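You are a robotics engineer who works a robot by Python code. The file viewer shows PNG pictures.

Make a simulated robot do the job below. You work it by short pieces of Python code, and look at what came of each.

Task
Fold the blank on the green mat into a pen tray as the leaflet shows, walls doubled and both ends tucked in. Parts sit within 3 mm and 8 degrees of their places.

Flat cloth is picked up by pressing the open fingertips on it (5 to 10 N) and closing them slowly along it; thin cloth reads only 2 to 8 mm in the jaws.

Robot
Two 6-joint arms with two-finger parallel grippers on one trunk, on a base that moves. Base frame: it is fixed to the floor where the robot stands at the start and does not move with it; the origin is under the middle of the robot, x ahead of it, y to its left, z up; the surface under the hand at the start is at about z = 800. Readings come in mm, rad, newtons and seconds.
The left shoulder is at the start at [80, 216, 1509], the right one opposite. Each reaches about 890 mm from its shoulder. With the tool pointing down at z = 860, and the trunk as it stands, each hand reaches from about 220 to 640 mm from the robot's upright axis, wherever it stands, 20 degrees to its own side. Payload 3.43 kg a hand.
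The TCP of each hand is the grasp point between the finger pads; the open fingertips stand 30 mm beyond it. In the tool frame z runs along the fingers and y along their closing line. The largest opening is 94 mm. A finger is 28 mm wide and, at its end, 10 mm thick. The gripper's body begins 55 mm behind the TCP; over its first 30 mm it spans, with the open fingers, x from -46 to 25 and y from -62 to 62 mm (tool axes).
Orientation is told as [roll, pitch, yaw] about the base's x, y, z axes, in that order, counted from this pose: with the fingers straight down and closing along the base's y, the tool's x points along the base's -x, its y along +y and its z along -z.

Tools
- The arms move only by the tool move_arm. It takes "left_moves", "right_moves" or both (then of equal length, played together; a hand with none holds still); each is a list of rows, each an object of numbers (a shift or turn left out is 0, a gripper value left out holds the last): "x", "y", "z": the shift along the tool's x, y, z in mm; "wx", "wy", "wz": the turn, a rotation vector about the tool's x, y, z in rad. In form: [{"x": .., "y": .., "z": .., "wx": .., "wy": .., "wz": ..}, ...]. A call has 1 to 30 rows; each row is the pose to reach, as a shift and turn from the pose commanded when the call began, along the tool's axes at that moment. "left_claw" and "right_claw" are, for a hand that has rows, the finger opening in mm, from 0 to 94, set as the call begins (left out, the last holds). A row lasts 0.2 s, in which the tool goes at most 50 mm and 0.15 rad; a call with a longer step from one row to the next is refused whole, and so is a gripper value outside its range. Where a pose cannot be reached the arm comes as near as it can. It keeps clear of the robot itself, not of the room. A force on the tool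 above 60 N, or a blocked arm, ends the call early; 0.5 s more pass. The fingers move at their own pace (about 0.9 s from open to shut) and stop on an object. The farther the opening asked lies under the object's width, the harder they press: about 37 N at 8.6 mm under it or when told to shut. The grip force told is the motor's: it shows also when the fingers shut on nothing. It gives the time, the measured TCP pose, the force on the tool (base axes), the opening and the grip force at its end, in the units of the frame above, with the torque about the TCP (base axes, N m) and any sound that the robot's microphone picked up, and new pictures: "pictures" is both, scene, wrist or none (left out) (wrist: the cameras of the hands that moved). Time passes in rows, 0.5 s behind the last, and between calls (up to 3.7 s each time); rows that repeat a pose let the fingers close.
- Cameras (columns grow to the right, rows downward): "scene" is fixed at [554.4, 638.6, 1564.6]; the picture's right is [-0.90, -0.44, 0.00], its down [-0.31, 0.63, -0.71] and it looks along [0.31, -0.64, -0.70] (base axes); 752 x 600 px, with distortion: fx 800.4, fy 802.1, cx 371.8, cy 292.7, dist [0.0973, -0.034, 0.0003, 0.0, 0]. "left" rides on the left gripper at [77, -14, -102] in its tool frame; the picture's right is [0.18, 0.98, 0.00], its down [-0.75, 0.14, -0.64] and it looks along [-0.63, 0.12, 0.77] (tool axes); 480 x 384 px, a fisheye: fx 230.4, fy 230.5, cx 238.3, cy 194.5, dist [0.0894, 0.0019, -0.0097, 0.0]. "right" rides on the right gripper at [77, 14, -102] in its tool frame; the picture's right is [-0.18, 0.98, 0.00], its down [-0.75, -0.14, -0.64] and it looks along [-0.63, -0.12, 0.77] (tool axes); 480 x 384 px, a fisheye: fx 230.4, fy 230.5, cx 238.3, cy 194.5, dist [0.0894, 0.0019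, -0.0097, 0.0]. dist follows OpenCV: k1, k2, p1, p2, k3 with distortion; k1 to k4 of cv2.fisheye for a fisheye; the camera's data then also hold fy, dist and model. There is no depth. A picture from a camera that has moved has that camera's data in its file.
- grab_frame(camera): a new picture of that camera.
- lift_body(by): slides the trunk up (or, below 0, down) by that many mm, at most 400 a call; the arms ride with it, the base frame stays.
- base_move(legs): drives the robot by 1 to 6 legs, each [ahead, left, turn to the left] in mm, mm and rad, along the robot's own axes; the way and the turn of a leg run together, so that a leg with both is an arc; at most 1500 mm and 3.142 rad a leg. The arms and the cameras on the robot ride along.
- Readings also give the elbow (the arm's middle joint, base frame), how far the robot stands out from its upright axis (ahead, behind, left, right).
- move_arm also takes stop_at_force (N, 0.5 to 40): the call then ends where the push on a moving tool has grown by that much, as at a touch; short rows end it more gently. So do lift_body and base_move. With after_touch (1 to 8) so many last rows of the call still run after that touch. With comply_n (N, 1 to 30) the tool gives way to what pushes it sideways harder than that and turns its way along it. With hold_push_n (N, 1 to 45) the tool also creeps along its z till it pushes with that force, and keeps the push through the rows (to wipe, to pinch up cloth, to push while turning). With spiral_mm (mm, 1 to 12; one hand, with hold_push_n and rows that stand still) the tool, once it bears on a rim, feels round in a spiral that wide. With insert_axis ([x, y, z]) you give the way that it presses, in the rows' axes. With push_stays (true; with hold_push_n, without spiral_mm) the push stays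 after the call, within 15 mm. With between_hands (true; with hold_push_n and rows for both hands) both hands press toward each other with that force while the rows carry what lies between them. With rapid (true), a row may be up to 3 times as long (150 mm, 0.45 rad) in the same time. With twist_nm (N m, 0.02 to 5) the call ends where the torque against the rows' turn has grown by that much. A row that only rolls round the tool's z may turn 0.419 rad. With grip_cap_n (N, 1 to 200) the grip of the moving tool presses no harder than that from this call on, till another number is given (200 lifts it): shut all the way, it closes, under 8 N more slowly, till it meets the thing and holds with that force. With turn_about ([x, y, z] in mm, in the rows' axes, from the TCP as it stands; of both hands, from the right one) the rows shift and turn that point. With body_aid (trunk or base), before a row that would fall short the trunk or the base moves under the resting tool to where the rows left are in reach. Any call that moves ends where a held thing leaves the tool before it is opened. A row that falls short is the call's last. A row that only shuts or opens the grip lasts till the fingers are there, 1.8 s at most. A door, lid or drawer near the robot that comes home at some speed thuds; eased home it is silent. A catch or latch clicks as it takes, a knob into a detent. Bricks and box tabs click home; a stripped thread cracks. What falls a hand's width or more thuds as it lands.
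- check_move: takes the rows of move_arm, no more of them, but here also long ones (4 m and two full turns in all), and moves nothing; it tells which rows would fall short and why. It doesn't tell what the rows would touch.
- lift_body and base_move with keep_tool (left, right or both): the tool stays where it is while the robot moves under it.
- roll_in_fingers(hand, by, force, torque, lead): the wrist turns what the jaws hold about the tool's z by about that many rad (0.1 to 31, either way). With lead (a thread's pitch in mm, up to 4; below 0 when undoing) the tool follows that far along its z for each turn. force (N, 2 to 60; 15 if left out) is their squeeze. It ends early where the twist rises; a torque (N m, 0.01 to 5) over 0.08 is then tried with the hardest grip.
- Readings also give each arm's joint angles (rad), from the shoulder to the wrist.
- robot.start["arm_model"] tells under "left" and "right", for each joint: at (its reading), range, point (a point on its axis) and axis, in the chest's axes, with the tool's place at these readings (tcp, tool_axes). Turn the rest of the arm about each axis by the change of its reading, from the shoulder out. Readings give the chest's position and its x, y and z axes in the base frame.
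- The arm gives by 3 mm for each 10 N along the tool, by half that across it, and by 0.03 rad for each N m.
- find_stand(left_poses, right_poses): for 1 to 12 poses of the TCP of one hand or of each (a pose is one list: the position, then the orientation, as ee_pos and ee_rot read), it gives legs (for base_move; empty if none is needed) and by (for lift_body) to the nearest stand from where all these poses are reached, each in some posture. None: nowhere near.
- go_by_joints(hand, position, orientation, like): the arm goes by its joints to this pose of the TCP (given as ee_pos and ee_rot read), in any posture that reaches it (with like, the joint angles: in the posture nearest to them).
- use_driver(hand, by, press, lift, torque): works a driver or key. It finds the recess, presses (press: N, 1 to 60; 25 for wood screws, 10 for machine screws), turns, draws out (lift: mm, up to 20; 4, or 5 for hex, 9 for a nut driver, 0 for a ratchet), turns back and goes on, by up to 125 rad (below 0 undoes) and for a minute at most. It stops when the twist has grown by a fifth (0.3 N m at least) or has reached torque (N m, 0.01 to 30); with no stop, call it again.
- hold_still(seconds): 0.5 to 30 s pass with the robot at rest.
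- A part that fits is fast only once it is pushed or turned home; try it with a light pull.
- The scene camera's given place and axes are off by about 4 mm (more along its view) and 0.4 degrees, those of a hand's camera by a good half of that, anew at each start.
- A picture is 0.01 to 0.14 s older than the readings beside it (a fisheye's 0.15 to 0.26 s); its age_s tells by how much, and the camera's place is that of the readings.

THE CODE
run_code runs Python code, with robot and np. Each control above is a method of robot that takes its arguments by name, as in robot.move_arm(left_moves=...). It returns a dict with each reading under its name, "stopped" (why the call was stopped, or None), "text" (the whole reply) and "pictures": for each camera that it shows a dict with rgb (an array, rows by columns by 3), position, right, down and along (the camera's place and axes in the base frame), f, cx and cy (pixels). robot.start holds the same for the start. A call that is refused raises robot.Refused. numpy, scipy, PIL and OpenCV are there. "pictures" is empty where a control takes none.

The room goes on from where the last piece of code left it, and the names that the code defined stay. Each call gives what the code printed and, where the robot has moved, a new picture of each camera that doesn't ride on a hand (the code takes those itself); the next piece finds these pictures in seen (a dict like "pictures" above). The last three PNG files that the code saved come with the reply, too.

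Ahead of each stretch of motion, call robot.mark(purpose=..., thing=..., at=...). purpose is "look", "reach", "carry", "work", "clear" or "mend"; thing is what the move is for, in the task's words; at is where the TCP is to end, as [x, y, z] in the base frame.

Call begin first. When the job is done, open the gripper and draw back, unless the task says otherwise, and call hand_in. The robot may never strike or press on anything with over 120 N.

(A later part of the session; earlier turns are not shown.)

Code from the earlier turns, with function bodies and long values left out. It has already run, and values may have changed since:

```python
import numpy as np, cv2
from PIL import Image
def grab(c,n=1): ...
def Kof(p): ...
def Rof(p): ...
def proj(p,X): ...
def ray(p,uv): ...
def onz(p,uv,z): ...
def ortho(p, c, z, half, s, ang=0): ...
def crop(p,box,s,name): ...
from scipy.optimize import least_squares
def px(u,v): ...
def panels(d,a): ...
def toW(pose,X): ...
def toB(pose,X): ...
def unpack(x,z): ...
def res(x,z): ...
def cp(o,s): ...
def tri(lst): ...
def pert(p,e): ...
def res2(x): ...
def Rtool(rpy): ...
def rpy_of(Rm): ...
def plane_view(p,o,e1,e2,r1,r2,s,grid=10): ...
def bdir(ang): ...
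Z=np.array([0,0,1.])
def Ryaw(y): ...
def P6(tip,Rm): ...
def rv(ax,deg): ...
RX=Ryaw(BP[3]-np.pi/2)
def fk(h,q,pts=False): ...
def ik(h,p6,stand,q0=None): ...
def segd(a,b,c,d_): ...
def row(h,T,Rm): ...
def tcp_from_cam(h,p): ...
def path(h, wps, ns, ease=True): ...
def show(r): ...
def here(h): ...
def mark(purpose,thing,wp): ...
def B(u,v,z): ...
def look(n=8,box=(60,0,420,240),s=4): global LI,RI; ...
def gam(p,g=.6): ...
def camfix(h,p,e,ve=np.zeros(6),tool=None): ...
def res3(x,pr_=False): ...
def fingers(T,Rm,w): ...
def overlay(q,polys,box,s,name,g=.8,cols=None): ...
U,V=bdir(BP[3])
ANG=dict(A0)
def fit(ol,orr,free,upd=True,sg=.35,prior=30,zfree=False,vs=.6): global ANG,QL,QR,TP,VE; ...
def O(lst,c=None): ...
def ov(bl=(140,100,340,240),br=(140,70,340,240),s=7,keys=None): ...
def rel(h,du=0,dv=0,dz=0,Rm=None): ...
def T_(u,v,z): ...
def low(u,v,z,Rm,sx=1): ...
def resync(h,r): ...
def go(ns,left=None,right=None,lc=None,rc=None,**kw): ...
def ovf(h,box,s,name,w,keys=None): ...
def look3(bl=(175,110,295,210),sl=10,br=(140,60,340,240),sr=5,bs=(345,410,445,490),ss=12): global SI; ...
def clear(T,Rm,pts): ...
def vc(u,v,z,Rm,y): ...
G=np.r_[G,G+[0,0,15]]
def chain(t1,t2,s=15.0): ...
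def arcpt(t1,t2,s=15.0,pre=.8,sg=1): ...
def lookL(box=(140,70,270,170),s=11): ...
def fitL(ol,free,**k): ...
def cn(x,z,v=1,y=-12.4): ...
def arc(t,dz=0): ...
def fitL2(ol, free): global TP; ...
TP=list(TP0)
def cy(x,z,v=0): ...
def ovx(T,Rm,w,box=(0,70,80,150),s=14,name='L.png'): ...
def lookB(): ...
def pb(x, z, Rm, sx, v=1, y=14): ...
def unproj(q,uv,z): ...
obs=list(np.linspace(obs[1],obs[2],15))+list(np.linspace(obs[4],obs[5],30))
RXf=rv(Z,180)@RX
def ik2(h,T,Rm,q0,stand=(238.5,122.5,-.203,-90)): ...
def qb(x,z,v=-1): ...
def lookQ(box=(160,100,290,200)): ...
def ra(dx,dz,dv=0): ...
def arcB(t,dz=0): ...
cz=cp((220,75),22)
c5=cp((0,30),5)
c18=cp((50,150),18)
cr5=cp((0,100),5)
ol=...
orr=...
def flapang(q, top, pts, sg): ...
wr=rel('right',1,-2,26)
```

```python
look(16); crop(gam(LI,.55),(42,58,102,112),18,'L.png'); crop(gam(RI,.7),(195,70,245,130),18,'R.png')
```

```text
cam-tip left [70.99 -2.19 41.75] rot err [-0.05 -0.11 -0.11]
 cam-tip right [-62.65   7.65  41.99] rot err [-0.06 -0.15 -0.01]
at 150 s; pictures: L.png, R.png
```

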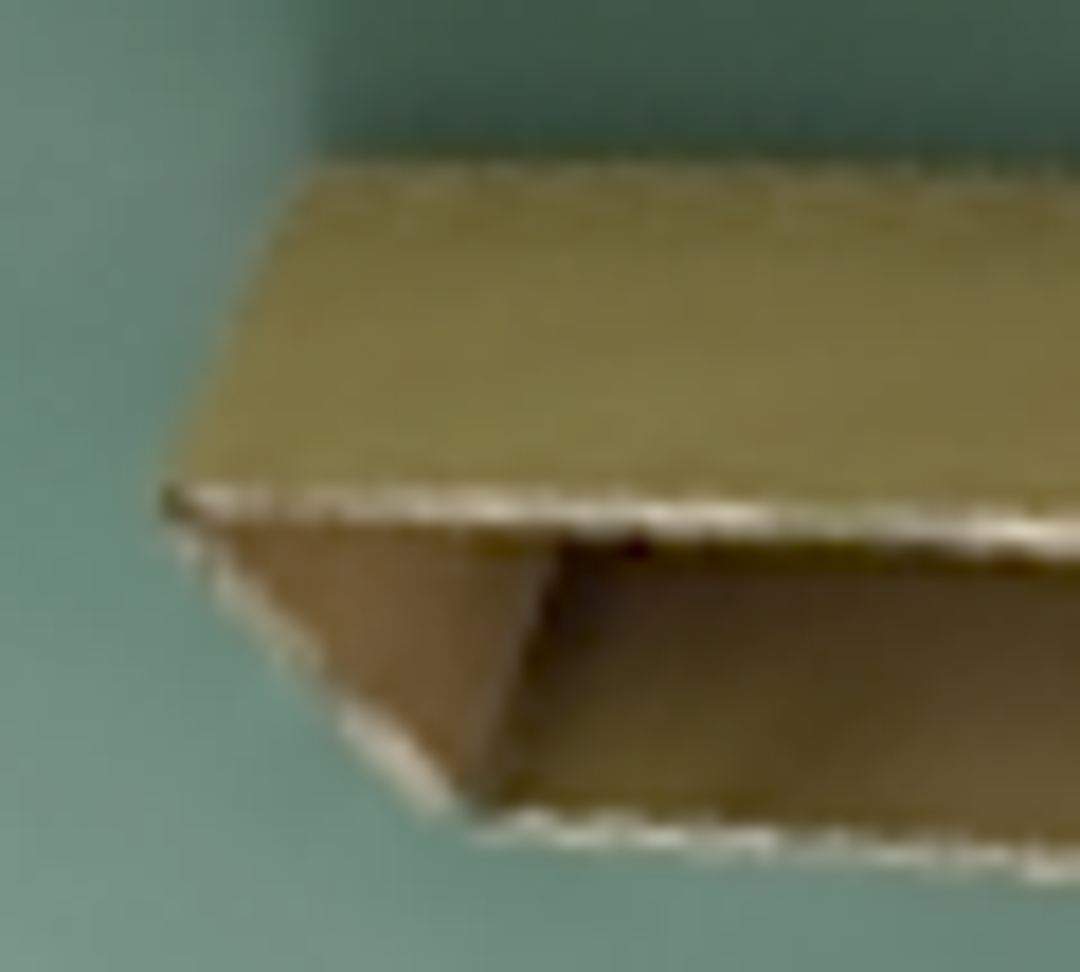

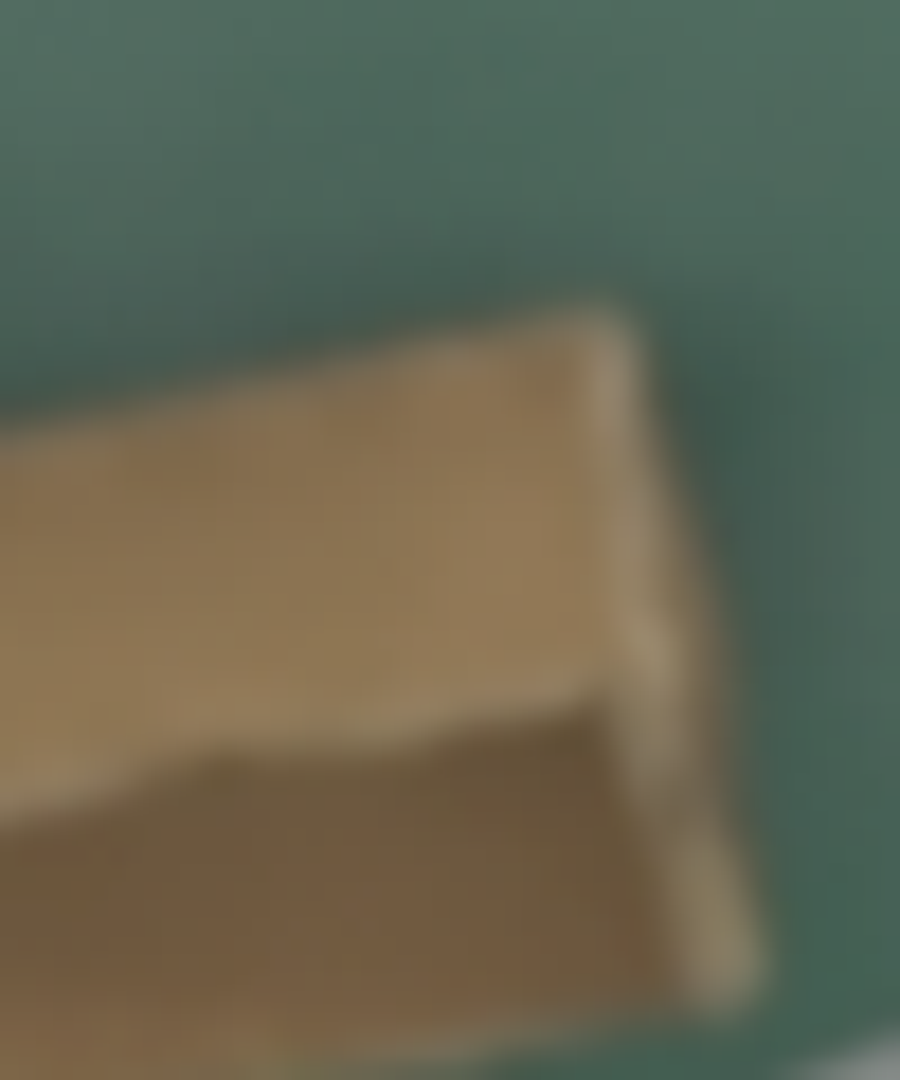

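```python
cb=cp((42,58),18); cq=cp((195,70),18); cr5=cp((0,60),5)
ol=O([('floor',3,1245,274),('wA',2,1229,377),('wA',3,1205,465),('iN',(0,1),790,312),('iN',(0,1),1100,356),('iF',(0,1),830,412),('iF',(0,1),1160,457),('floor',(2,3),700,199),('floor',(2,3),1000,233)],c5)+O([('floor',2,312,158),('wB',2,160,505),('wB',3,440,830),('iN',(0,1),500,507),('iF',(0,1),640,830)],cb)
orr=O([('floor',1,610,302),('wB',3,648,670),('wB',2,748,1000)],cq)+O([('floor',0,330,363),('wF',3,322,450),('iF',(0,1),540,385),('iF',(0,1),750,325),('iF',(0,1),950,279),('iN',(0,1),640,440),('iN',(0,1),990,362)],cr5)
out=fit(ol,orr,['wA','wB','wN','wF'],vs=1.5)
print('flap B',flapang(QL,(-65,-10.65,15.5),[cb(472,780),cb(515,655),cb(550,555)],-1))
# withdrawal
WL=[(T_(60,60,80),rv(U,-30)@RX),(T_(20,200,150),rv(Z,25)@RX)]
WR=[(T_(-70,20,75),rv(U,28)@rv(Z,-15)@RXf),(T_(-170,30,150),rv(Z,-80)@RXf)]
for h,w in(('left',WL),('right',WR)):
    ps=path(h,w,[4,10]); print(h,w[-1][0].round(),robot.check_move(**{h+'_moves':[row(h,*p) for p in ps]})['text'][:200],min(min(clear(T,R_,list(G)+obs).values()) for T,R_ in ps))
```

```text
tray [717.51 126.22 804.3 ] inB [3.34 1.28 0.  ] yaw 46.79 {'wA': (90.5, 1.1), 'wB': (91.1, 0.9), 'wN': (90.2, 1.0), 'wF': (89.1, 0.9)}
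  left tip in tray [66.07 -4.9  41.11] cmd [66.14 -5.62 40.61] dv [-0.04 -2.12 -0.64]
  right tip in tray [-64.41   7.81  41.83] cmd [-66.59   7.02  41.68] dv [ 0.04  2.13 -0.15]
flap B (np.float64(-3.010494338221309), np.float64(-65.06175965001184))
left [585. 278. 954.] left hand would fall short: row 14 (row 14: joint 5 at its end (1 is at the shoulder); short by 15.0 mm and 0.07 rad; the last pose is in reach with the trunk moved by 50.0 mm; with body_aid the robot 79
right [579.  23. 954.] right hand would fall short: row 11, 12, 13, 14 (row 11: joint 5 at its end (1 is at the shoulder); short by 5.0 mm and 0.035 rad; the last pose is in reach with the trunk moved by 50.0 mm; with body_ 88
at 150 s; pictures: scene
```

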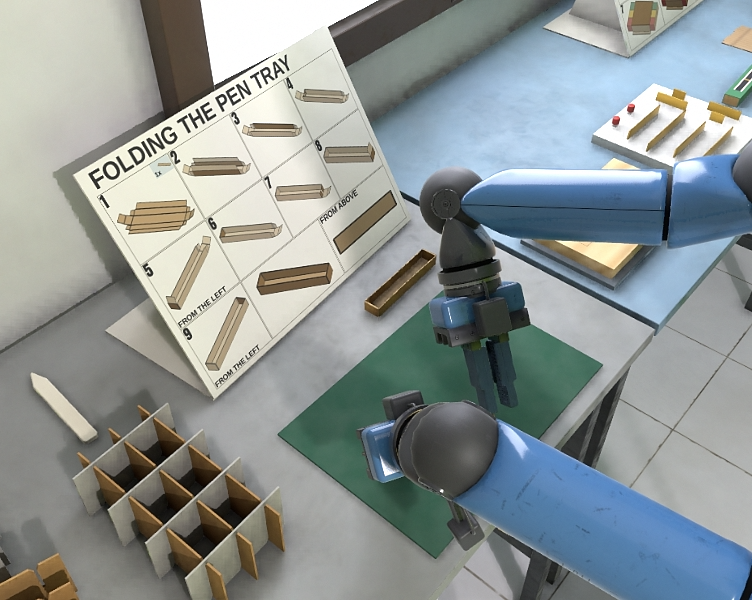

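```python
WL=[(T_(58,55,80),rv(U,-35)@RX),(T_(10,200,140),rv(Z,20)@rv(U,-15)@RX)]
WR=[(T_(-75,15,75),rv(U,28)@rv(Z,-15)@RXf),(T_(-180,20,140),rv(np.array([0,1.,0]),-12)@rv(Z,-70)@RXf)]
ns=[4,10]; ok=True
for h,w in(('left',WL),('right',WR)):
    ps=path(h,w,ns); tx=robot.check_move(**{h+'_moves':[row(h,*p) for p in ps]})['text']; ok&=tx.startswith('every')
    print(h,w[-1][0].round(),tx[:200],min(min(clear(T,R_,list(G)+obs).values()) for T,R_ in ps))
if ok:
    mark('clear','pen tray',WR[-1])
    r=go(ns,left=WL,right=WR,lc=70,rc=70,grip_cap_n=200)
    look(); SI=grab('scene',8)
    for q,n,s in((LI,'L.png',9),(RI,'R.png',9),(SI,'S.png',7)):
        c=proj(q,T_(0,0,7)); c=np.round(np.ravel(c)).astype(int); print(c)
        crop(gam(q,.65),(max(c[0]-80,0),max(c[1]-55,0),c[0]+80,c[1]+55),s,n)
```

```text
left [579. 270. 944.] every row is in reach 79
right [580.   9. 944.] every row is in reach 88
t 153.5 stopped None []
  left tipB [ 15.08 203.58 139.75] cmd [ 13.32 201.28 140.  ] F [-0.2, 0.1, -0.9] w 69.2 g 0.2
  right tipB [-174.82   20.25  138.99] cmd [-176.66   21.26  140.  ] F [-0.6, -0.2, -0.4] w 69.6 g 0.0
 cam-tip left [ 16.21 204.39 141.86] rot err [-0.08 -0.03  0.17]
 cam-tip right [-173.72   20.45  140.1 ] rot err [ 0.15 -0.29 -0.04]
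[174 170]
[225 189]
[442 436]
at 154 s; pictures: scene, L.png, R.png, S.png
```

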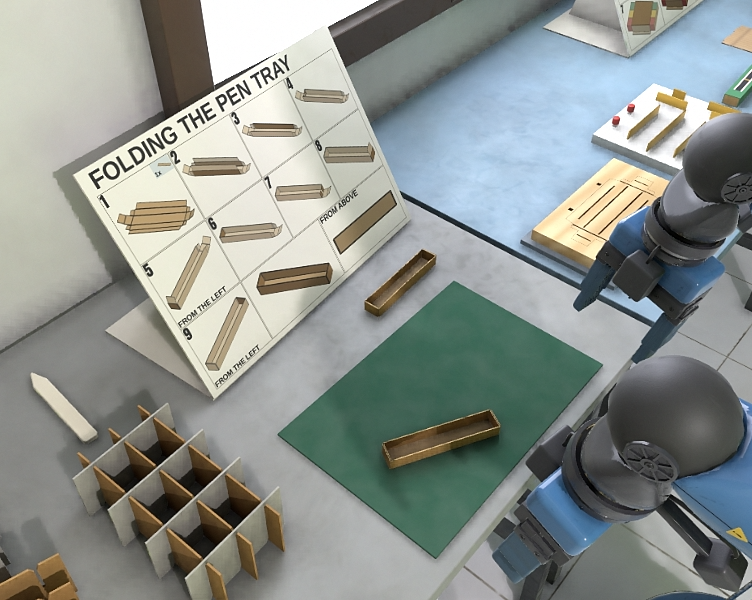

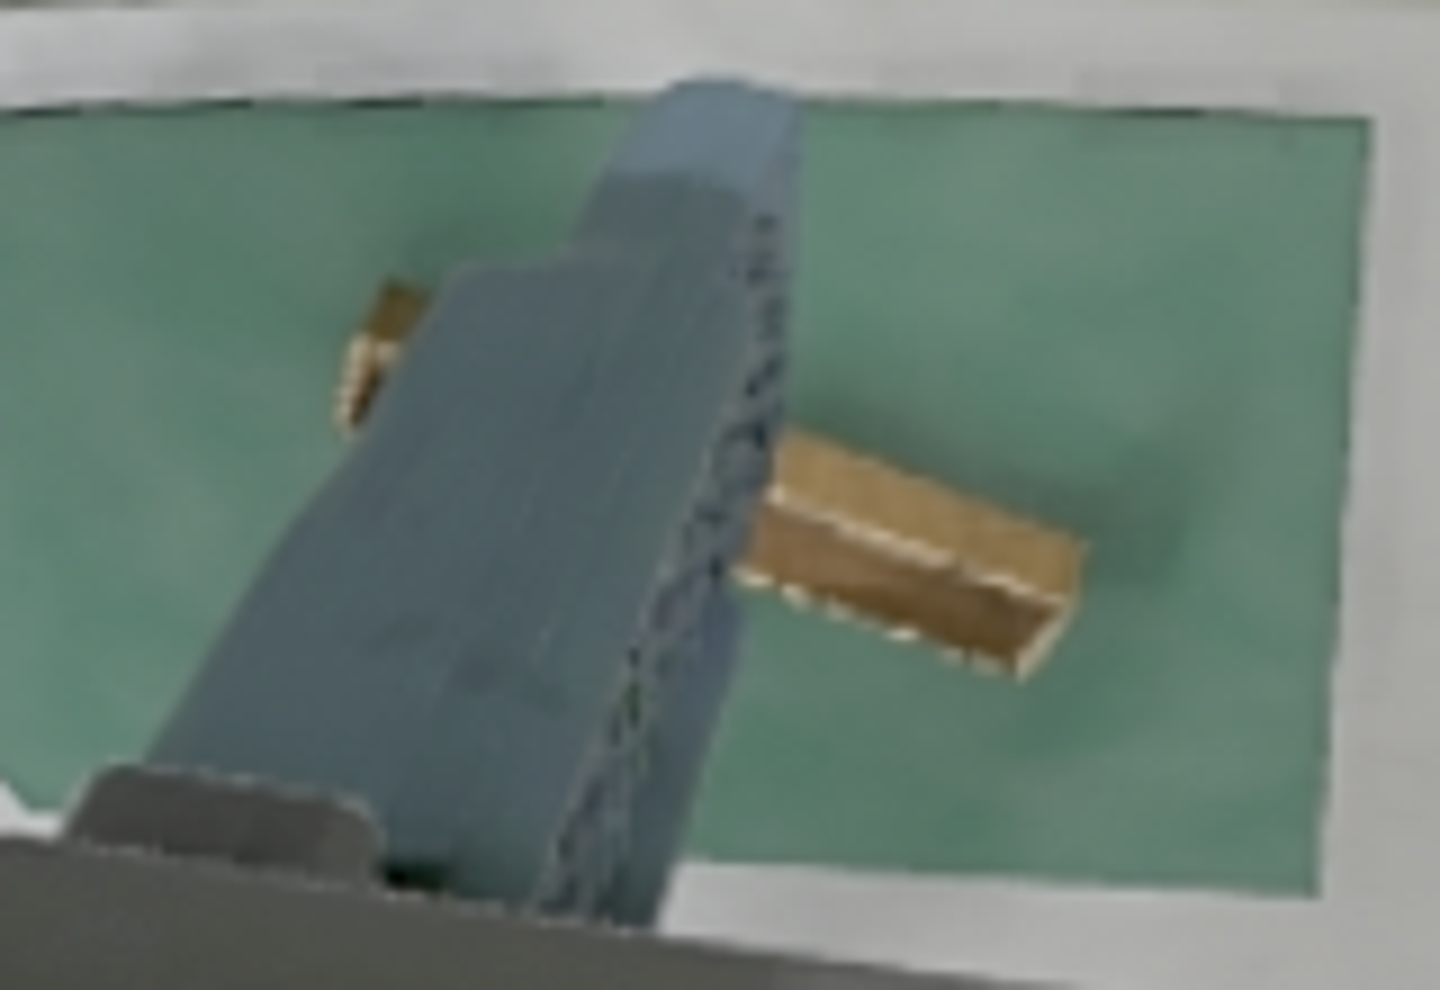

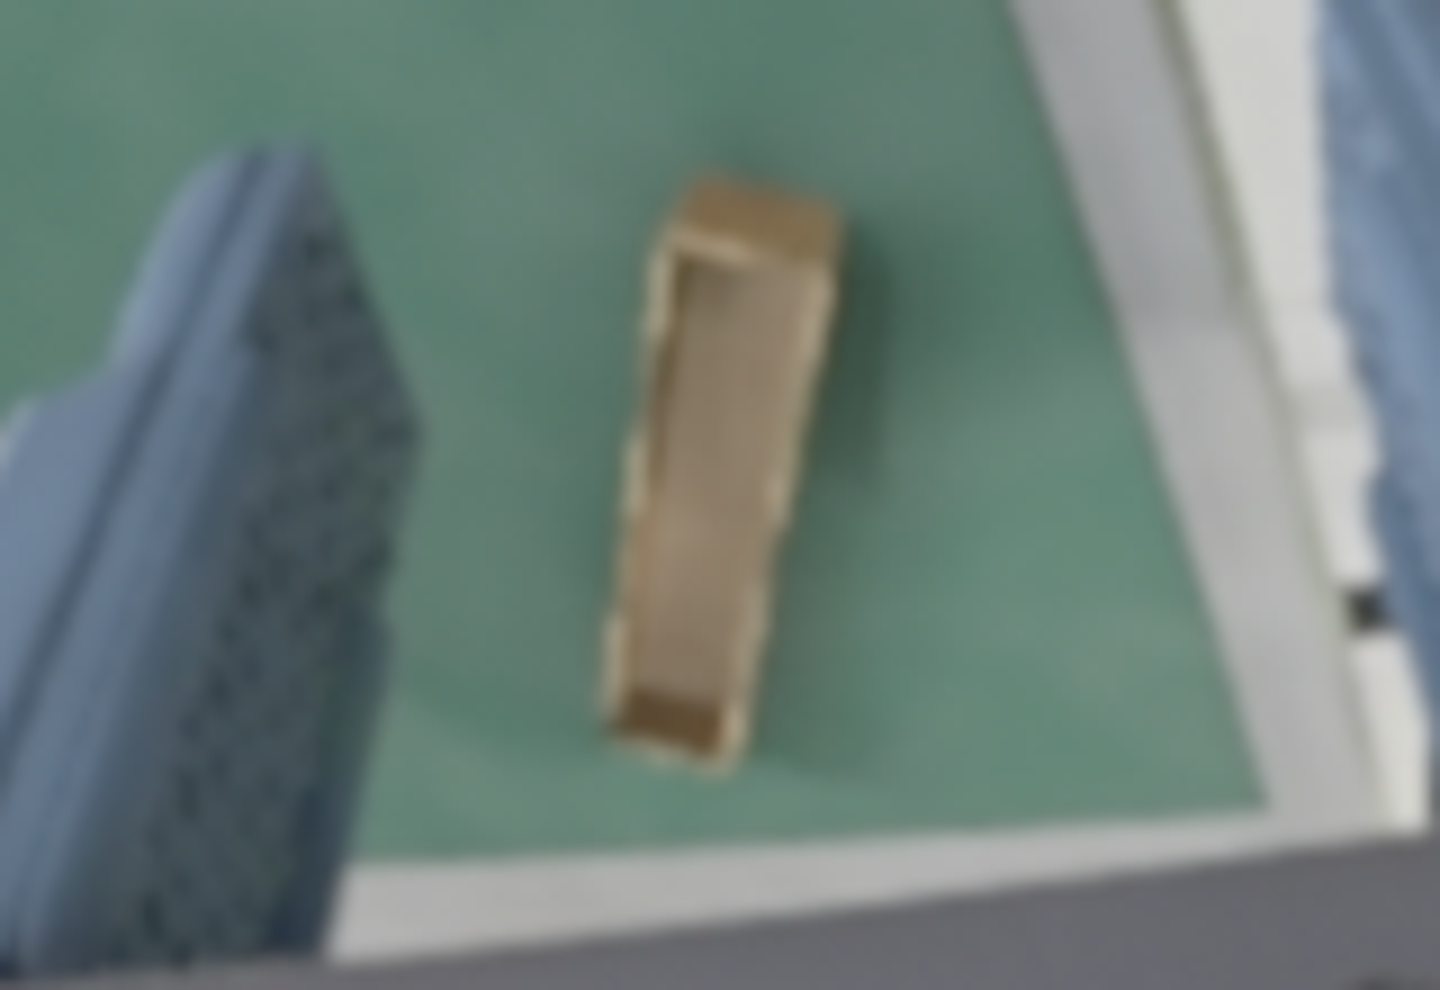

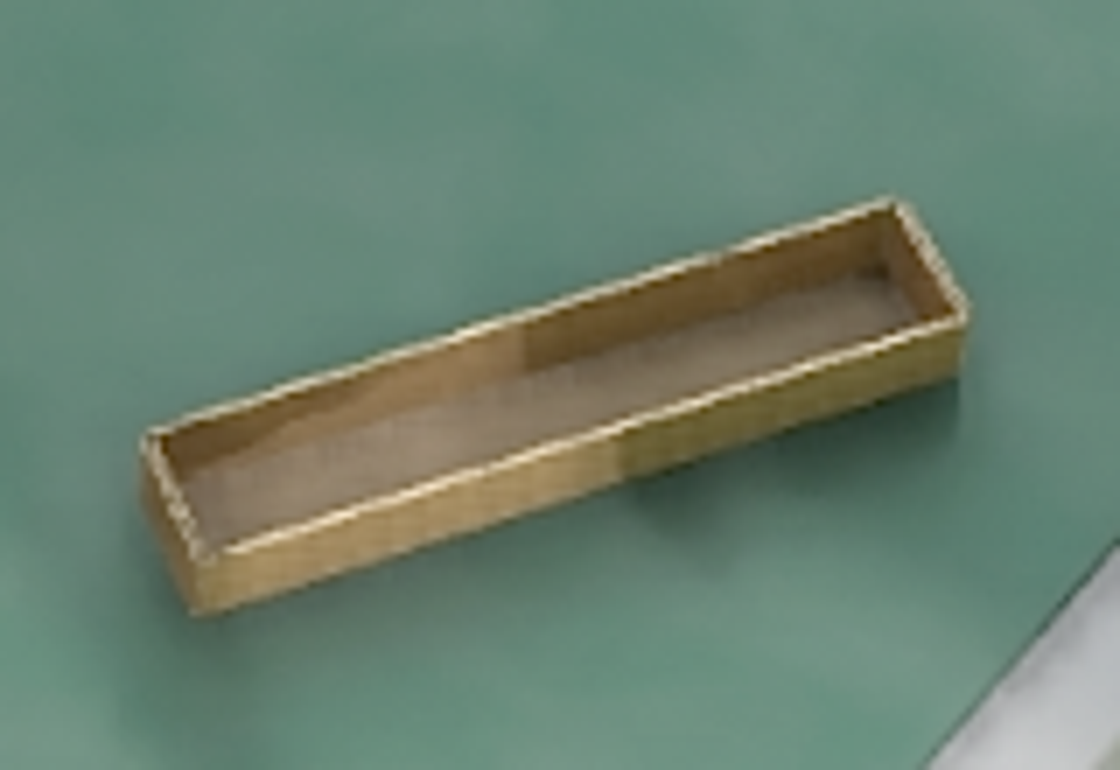

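```python
look(16); crop(gam(RI,.75),(205,148,247,226),16,'R.png')
SI=grab('scene',8)
a=robot.start['pictures']['scene']['rgb']; Image.fromarray(np.hstack([np.asarray(a,np.uint8),np.asarray(SI['rgb']).astype(np.uint8)])).save('S.png')
c16=cp((205,148),16); c9=cp((145,134),9)
orr=O([('wB',3,665,238),('wB',2,830,268),('wA',3,605,745),('wA',2,735,768),('floor',1,695,175),('floor',2,843,205)],c9)
out=fit([],orr,[],vs=1.5)
polys=[toW(TP,np.array([[64,s*10.6,15.5],[-64,s*10.6,15.5],[-64,s*10.6,1],[64,s*10.6,1]])) for s in(1,-1)]+[toW(TP,np.array([[64.8,10.6,15.5],[64.8,-10.6,15.5],[64.8,-10.6,.7],[64.8,10.6,.7]]))]
overlay(QR,polys,(205,148,247,226),16,'L.png',.75)
```

```text
cam-tip left [ 16.21 204.39 141.86] rot err [-0.08 -0.03  0.17]
 cam-tip right [-173.72   20.45  140.1 ] rot err [ 0.15 -0.29 -0.04]
   off right wA 3 [ 1.   -0.15]
tray [717.37 125.89 804.3 ] inB [3.   1.16 0.  ] yaw 46.8 {}
  left tip in tray [ 13.28 203.23 141.86] cmd [ 10.39 200.12 140.  ] dv [ 0.  0. -0.]
  right tip in tray [-176.71   19.35  139.53] cmd [-179.65   20.17  140.  ] dv [ 0.    0.   -0.56]
at 154 s; pictures: R.png, S.png, L.png
```

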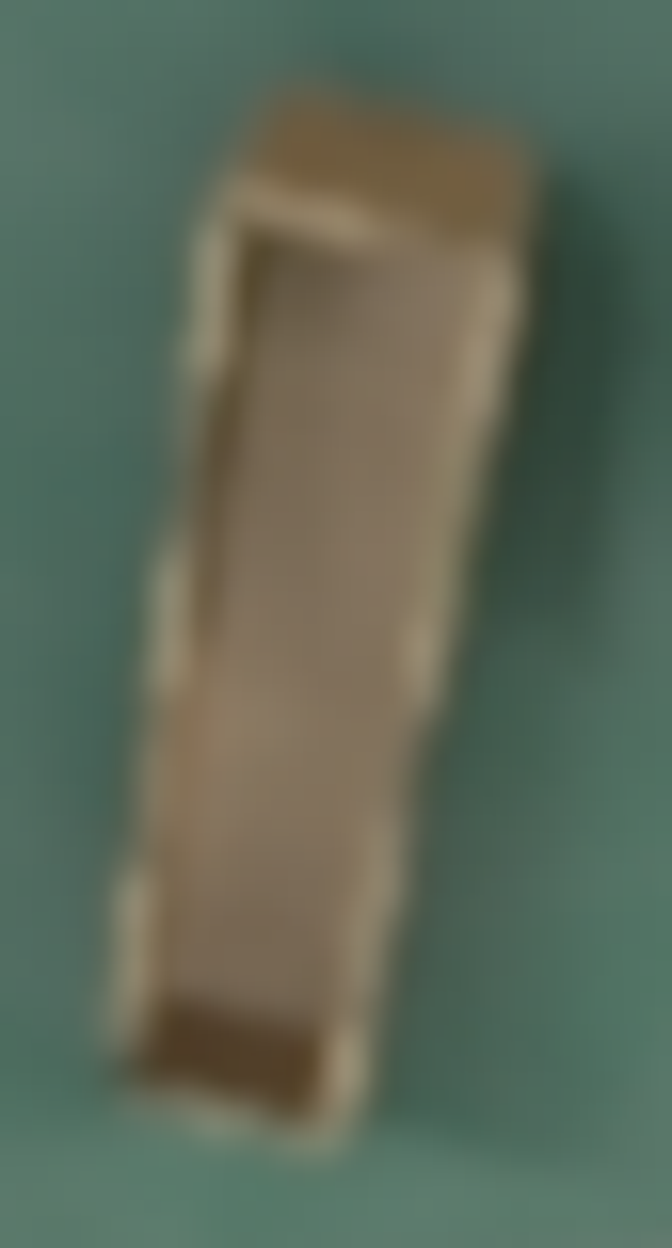

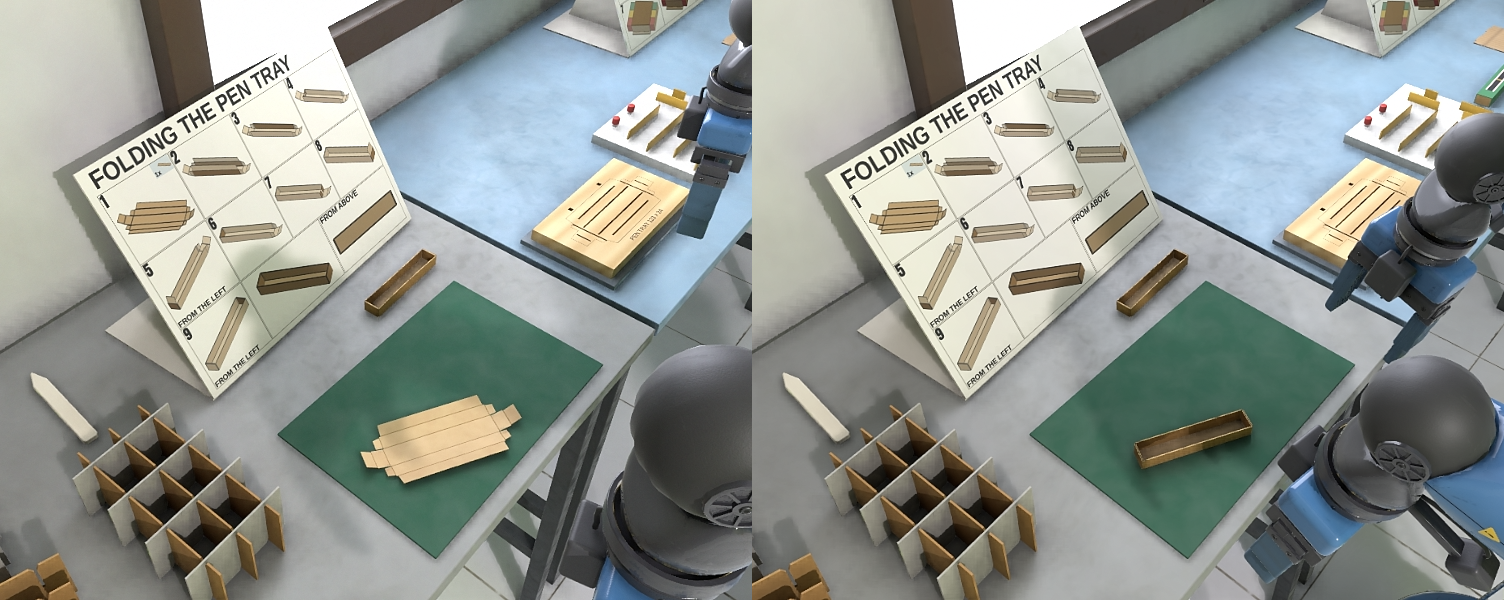

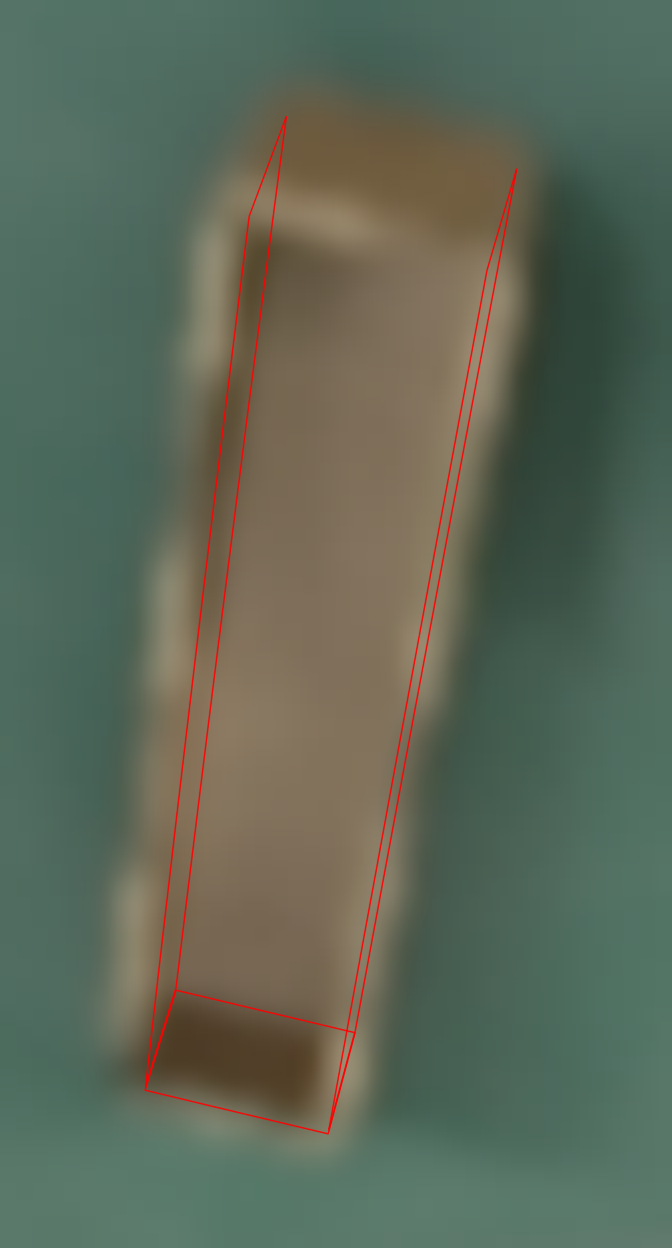

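Request:
hand_in()

```text
Handed in.
```

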